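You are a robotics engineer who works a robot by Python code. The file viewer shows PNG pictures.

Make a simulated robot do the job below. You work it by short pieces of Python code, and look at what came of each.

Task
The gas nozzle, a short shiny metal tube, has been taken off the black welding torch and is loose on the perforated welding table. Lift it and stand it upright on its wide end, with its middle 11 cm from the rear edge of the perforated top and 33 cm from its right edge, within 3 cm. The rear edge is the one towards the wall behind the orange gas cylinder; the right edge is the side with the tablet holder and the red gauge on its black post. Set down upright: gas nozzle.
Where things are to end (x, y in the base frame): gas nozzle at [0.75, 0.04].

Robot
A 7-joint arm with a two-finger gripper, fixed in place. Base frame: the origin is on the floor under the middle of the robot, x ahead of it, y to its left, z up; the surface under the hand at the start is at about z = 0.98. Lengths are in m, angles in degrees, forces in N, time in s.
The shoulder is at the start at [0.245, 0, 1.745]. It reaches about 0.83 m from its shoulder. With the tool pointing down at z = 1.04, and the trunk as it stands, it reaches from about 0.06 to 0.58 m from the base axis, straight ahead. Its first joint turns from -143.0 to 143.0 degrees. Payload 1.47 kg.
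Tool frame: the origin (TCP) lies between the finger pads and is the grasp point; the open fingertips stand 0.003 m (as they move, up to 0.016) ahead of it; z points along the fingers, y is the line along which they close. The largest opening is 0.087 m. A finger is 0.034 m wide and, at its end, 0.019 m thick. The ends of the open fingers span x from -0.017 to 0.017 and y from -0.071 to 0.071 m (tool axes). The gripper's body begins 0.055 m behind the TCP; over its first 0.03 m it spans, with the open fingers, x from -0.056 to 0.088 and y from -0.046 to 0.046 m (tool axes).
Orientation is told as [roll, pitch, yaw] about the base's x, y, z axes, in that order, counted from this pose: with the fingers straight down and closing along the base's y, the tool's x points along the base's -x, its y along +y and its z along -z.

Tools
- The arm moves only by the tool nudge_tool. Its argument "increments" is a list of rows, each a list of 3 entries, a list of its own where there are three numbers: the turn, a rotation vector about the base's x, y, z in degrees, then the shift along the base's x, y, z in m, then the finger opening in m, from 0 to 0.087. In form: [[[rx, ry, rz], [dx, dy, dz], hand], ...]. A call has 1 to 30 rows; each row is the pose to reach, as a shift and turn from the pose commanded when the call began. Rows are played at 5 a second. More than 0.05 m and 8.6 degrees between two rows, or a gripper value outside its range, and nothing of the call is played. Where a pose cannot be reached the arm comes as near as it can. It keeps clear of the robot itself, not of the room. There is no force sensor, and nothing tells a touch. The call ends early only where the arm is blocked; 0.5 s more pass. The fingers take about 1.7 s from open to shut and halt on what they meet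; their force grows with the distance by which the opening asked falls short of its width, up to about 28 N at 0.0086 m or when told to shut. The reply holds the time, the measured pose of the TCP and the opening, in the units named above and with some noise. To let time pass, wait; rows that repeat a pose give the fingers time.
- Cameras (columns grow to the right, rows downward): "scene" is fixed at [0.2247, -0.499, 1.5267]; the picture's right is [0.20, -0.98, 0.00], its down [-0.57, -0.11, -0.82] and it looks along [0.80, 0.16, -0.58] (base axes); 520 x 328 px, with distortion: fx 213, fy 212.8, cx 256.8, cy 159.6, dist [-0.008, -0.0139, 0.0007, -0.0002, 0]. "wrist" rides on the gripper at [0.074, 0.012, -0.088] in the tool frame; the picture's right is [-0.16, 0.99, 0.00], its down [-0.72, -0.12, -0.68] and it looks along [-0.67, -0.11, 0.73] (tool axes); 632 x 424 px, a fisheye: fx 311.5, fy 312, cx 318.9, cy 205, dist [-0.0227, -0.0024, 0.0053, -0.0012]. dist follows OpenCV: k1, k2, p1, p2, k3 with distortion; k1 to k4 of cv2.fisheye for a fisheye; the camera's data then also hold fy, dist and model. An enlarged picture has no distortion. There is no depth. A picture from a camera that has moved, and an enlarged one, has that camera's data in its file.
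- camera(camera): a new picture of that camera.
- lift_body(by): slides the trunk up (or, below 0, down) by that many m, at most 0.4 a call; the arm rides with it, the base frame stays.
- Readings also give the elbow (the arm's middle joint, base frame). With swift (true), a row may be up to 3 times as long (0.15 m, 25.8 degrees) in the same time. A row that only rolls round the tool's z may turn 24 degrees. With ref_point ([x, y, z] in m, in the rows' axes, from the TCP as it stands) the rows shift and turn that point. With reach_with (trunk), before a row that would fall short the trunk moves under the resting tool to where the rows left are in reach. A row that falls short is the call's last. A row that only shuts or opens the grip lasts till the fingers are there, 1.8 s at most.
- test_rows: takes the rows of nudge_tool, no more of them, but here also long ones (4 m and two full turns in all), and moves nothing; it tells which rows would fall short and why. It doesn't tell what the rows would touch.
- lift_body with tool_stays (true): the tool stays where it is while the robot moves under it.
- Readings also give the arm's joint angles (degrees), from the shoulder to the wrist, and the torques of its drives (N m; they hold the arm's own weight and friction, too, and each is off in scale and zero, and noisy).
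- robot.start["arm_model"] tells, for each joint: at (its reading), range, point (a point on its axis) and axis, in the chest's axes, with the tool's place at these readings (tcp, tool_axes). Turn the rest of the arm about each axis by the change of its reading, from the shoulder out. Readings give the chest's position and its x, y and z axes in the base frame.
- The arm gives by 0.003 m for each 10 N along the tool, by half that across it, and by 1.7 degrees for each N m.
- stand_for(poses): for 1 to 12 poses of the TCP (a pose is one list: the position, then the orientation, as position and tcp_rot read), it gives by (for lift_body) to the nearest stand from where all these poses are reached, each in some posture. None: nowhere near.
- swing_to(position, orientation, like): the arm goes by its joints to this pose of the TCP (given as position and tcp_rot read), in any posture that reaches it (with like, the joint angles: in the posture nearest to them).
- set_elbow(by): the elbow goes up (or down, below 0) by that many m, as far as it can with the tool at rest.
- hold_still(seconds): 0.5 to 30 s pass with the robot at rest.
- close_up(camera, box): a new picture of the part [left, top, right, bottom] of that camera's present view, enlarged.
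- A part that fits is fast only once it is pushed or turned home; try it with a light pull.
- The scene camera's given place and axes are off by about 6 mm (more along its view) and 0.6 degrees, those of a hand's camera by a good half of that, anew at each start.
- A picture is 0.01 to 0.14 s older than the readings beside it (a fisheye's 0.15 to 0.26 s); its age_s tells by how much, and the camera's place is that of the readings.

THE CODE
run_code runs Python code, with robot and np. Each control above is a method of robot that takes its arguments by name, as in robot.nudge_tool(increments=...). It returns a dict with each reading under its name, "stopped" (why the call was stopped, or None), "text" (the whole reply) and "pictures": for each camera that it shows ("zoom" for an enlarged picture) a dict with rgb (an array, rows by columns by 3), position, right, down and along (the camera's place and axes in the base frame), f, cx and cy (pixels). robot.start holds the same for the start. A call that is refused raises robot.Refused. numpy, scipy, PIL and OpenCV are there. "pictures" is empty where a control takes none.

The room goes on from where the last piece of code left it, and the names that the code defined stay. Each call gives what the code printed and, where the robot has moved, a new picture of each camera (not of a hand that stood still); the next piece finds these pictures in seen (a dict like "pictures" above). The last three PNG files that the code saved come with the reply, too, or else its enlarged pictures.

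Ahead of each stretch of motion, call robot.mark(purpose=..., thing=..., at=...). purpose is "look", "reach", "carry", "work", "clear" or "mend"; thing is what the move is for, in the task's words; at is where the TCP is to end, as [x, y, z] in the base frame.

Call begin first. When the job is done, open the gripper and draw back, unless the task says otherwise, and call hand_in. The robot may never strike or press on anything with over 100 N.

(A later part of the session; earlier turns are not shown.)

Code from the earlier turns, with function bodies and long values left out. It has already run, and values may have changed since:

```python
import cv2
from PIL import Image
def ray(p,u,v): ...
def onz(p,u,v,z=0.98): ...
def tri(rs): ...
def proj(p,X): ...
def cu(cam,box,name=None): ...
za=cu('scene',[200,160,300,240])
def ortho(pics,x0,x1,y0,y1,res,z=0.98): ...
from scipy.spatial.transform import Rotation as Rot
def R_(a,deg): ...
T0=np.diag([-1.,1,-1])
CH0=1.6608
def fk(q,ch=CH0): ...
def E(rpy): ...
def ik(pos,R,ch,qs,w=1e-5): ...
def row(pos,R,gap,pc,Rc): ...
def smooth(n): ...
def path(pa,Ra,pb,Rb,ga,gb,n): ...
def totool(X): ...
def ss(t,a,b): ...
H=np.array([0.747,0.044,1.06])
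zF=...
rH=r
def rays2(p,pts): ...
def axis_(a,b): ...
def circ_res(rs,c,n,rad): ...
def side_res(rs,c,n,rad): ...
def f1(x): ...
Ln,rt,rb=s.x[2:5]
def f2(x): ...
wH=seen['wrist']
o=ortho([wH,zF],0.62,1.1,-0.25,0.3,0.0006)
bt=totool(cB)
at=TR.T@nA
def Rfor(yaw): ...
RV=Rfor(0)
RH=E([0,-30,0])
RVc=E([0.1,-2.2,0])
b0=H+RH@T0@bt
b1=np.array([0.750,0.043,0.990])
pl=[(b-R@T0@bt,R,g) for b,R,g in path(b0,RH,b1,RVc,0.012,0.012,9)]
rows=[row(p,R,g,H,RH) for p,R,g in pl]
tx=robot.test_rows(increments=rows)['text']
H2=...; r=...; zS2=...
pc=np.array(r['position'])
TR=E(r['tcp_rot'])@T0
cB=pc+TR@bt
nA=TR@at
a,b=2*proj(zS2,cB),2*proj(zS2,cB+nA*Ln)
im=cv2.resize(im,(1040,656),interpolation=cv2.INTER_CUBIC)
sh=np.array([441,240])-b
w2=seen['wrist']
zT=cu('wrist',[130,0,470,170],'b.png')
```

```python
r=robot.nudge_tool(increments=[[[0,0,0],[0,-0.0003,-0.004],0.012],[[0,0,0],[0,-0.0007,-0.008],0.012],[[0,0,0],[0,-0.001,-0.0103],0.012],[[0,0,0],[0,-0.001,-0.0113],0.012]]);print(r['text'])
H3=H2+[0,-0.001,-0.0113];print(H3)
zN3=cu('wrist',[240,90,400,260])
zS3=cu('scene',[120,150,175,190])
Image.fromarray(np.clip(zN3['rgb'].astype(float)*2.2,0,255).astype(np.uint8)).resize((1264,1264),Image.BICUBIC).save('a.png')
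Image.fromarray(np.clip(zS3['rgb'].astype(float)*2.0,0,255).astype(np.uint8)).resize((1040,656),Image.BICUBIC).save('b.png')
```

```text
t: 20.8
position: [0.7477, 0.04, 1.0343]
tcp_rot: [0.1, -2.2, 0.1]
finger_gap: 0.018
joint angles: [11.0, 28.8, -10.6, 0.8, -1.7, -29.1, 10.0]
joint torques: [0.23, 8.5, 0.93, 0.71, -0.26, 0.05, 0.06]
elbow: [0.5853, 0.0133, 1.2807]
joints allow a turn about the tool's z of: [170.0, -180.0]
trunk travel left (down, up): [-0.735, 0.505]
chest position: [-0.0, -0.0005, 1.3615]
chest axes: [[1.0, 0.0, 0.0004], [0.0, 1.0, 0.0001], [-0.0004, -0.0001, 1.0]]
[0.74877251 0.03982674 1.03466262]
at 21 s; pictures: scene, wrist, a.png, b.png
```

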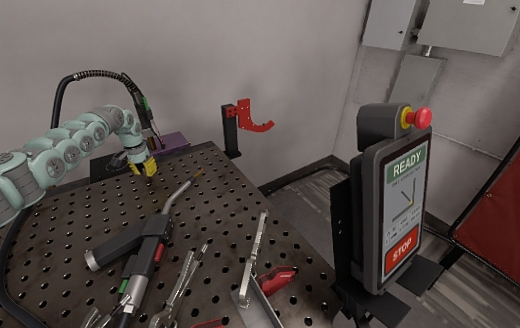

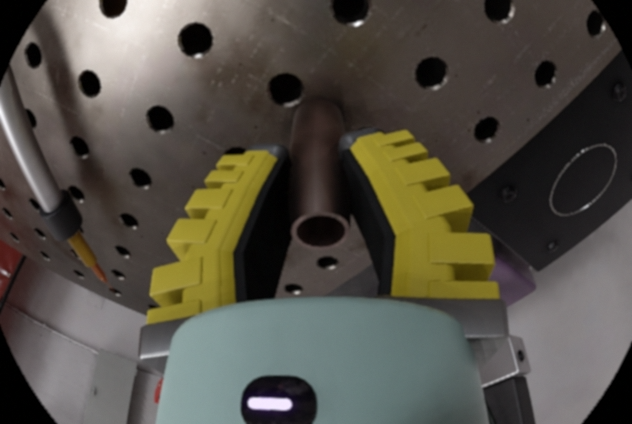

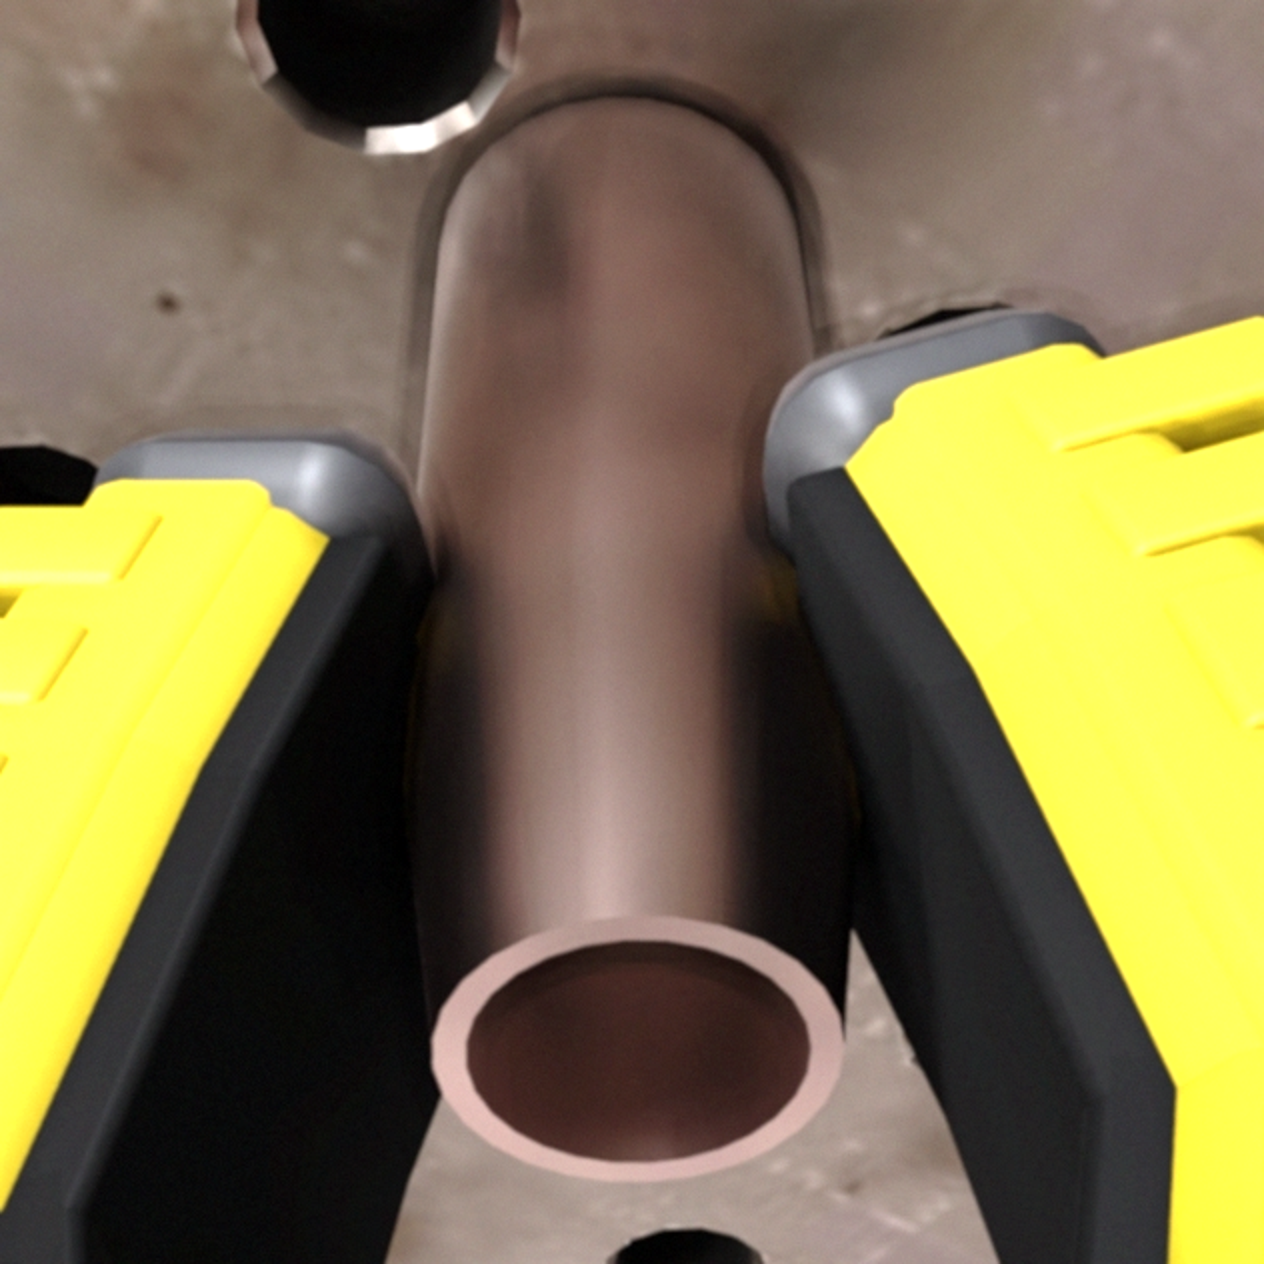

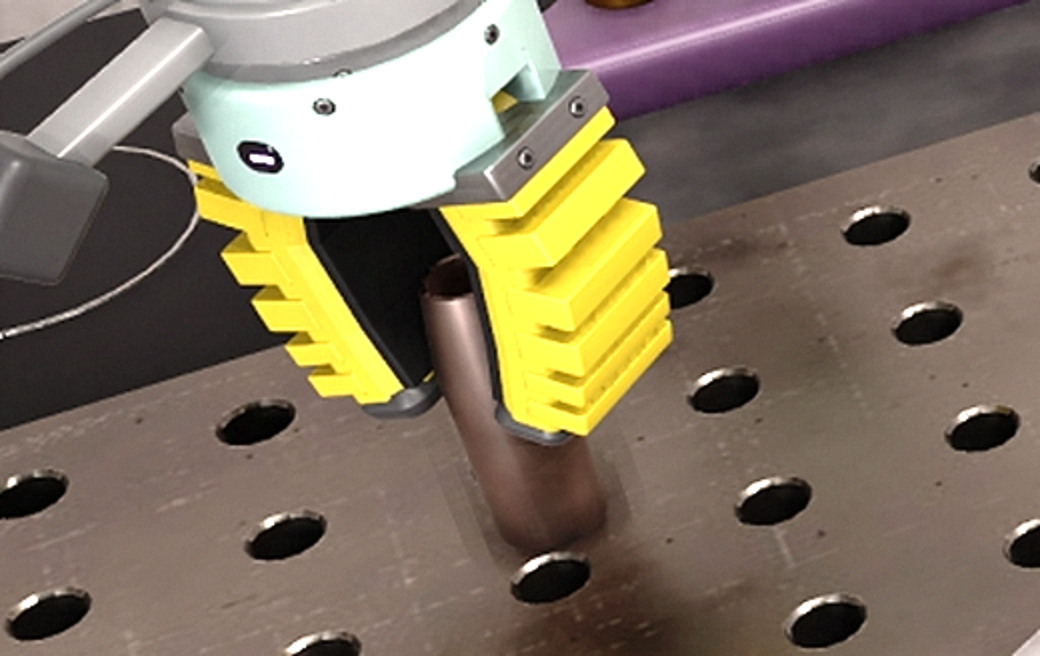

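```python
END=np.array([0.695,0.04,1.145]);RE=E([0,-22,0])
robot.mark(purpose='clear',thing='gas nozzle',at=END.tolist())
r=robot.nudge_tool(increments=[[[0,0,0],[0,0,0],0.055]]);print(r['text'])
pl=[]
for t in np.arange(1,10)/9:
    s1=ss(t,0,1);s2_=ss(t,0.1,1)
    pl.append((np.r_[H3[:2]+(END[:2]-H3[:2])*s2_,H3[2]+(END[2]-H3[2])*s1],E([0.1,-2.2-19.8*s2_,0]),0.055))
rows=[row(p,R,g,H3,RVc) for p,R,g in pl]
q=np.array(r['joint angles'])
for p,R,g in pl:
    q,e=ik(p,R,1.3615,q);print(p.round(3),q.round(0),round(e,4))
print(robot.test_rows(increments=rows)['text'])
z=cu('wrist',[200,70,440,290],'a.png')
```

```text
t: 21.7
position: [0.7486, 0.0396, 1.0332]
tcp_rot: [0.1, -2.2, 0.1]
finger_gap: 0.0566
joint angles: [11.7, 28.7, -11.0, 0.8, -1.9, -29.1, 10.2]
joint torques: [0.19, 12.61, -0.24, 3.43, -0.04, 0.02, 0.03]
elbow: [0.5838, 0.0091, 1.2795]
joints allow a turn about the tool's z of: [170.0, -180.0]
trunk travel left (down, up): [-0.735, 0.505]
chest position: [-0.0002, -0.0005, 1.3614]
chest axes: [[1.0, 0.0, 0.0], [0.0, 1.0, 0.0], [0.0, 0.0, 1.0]]
[0.749 0.04  1.038] [ 12.  29. -11.   1.  -2. -29.  10.] 0.0
[0.746 0.04  1.049] [ 20.  29. -17.   1.  -2. -30.  13.] 0.0
[0.74  0.04  1.063] [ 32.  29. -24.   1.  -3. -30.  17.] 0.0
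[0.731 0.04  1.081] [ 43.  30. -32.   2.  -4. -30.  21.] 0.0
[0.721 0.04  1.099] [ 42.  21. -36.  11. -33. -36.  10.] 0.0
[0.712 0.04  1.116] [ 32.  17. -36.  17. -50. -38.  -3.] 0.0
[0.703 0.04  1.131] [ 25.  16. -36.  20. -59. -39. -11.] 0.0
[0.697 0.04  1.141] [ 21.  16. -36.  22. -63. -39. -15.] 0.0002
[0.695 0.04  1.145] [ 19.  16. -36.  23. -65. -39. -17.] 0.0002
every row is in reach
at 22 s; pictures: scene, wrist, a.png
```

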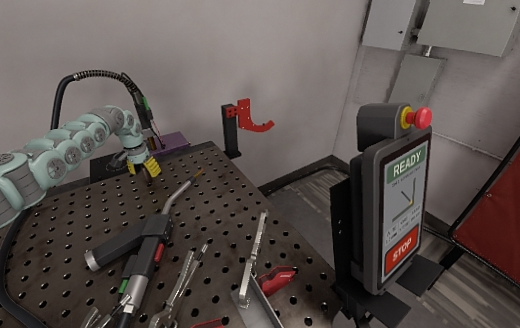

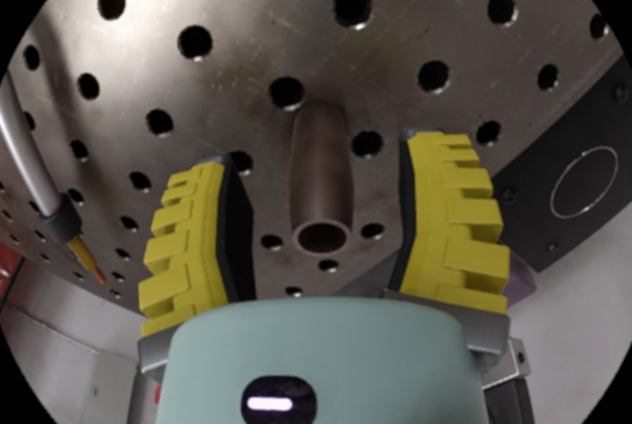

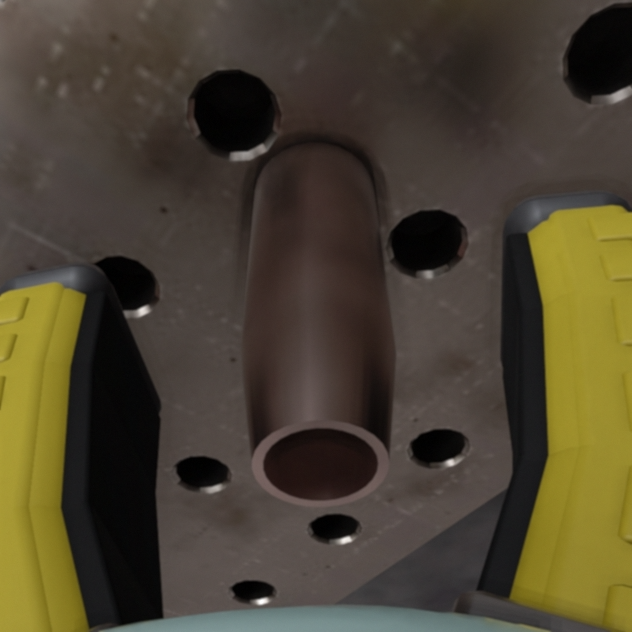

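```python
END=np.array([0.70,0.04,1.14]);pl=[]
for t in np.arange(1,11)/10:
    s1=ss(t,0,1);s2_=ss(t,0.1,1)
    pl.append((np.r_[H3[:2]+(END[:2]-H3[:2])*s2_,H3[2]+(END[2]-H3[2])*s1],E([0.1,-2.2-23.8*s2_,0]),0.055))
rows=[row(p,R,g,H3,RVc) for p,R,g in pl]
tx=robot.test_rows(increments=rows)['text'];print(tx)
if 'every row' in tx:
    robot.mark(purpose='clear',thing='gas nozzle',at=END.tolist())
    r=robot.nudge_tool(increments=rows);print(r['text'])
    zE=cu('wrist',[250,0,390,140],'a.png')
    zS4=cu('scene',[110,140,210,210],'b.png')
    zA=cu('scene',[0,100,360,328],'c.png')
```

```text
every row is in reach
t: 24.6
position: [0.6994, 0.0397, 1.1398]
tcp_rot: [0.0, -26.1, -0.1]
finger_gap: 0.0566
joint angles: [14.0, 15.1, -33.8, 25.0, -64.6, -38.0, -19.8]
joint torques: [0.49, 8.52, -2.51, 1.96, 0.27, 0.36, 0.06]
elbow: [0.4796, 0.0957, 1.2422]
joints allow a turn about the tool's z of: [190.0, -150.0]
trunk travel left (down, up): [-0.735, 0.505]
chest position: [0.0005, -0.0013, 1.3549]
chest axes: [[1.0, 0.0, 0.0003], [0.0, 1.0, 0.0001], [-0.0003, -0.0001, 1.0]]
at 25 s; pictures: scene, wrist, a.png, b.png, c.png
```

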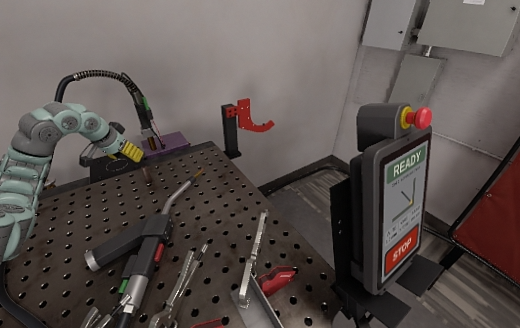

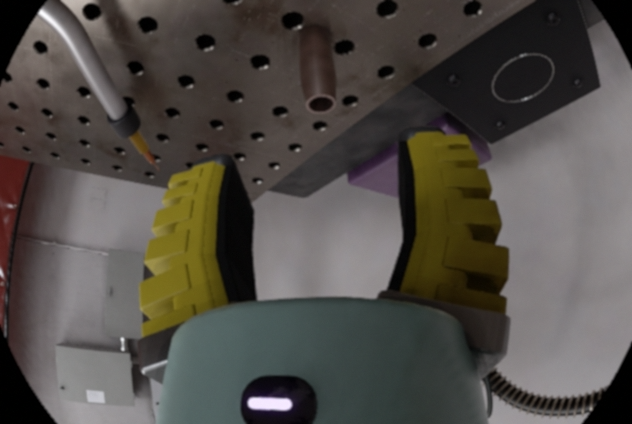

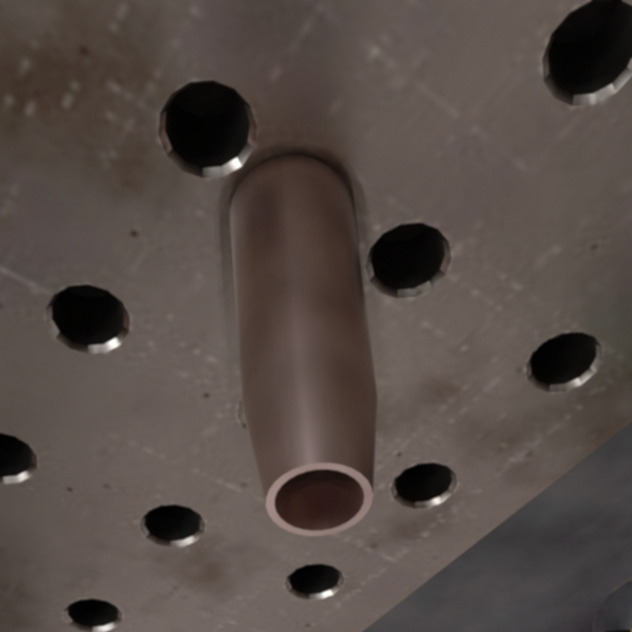

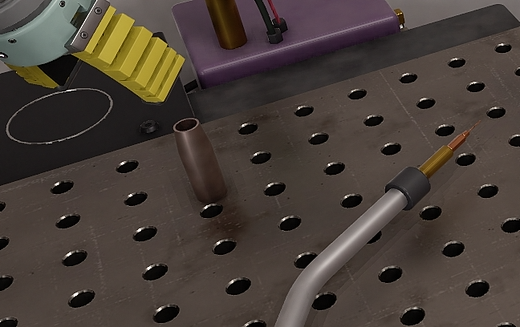

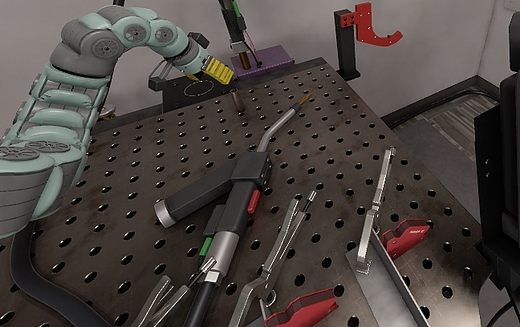

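```python
ft=onz(zE,293,208);tp=onz(zE,319,499,0.98+Ln);print('wrist foot',ft,'top',tp)
a,b=onz(zE,365,630),onz(zE,630,423);d=(b-a)/np.linalg.norm(b-a);print('rear edge',np.linalg.norm(np.cross(ft-a,d)))
fs=onz(zS4,211,195);print('scene foot',fs,onz(zS4,186,125,0.98+Ln))
a,b=onz(za,182,2),onz(za,488,326);d=(b-a)/np.linalg.norm(b-a);print('right edge',np.linalg.norm(np.cross(fs-a,d)))
```

```text
wrist foot [0.75006064 0.04134638 0.98      ] top [0.75144451 0.04114321 1.05255344]
rear edge 0.11012510423368092
scene foot [0.75355063 0.03505617 0.98      ] [0.75480774 0.03441068 1.05255344]
right edge 0.33236688303071527
at 25 s; pictures: none, as the robot has not moved
```

Request:
hand_in()

```text
Handed in.
```

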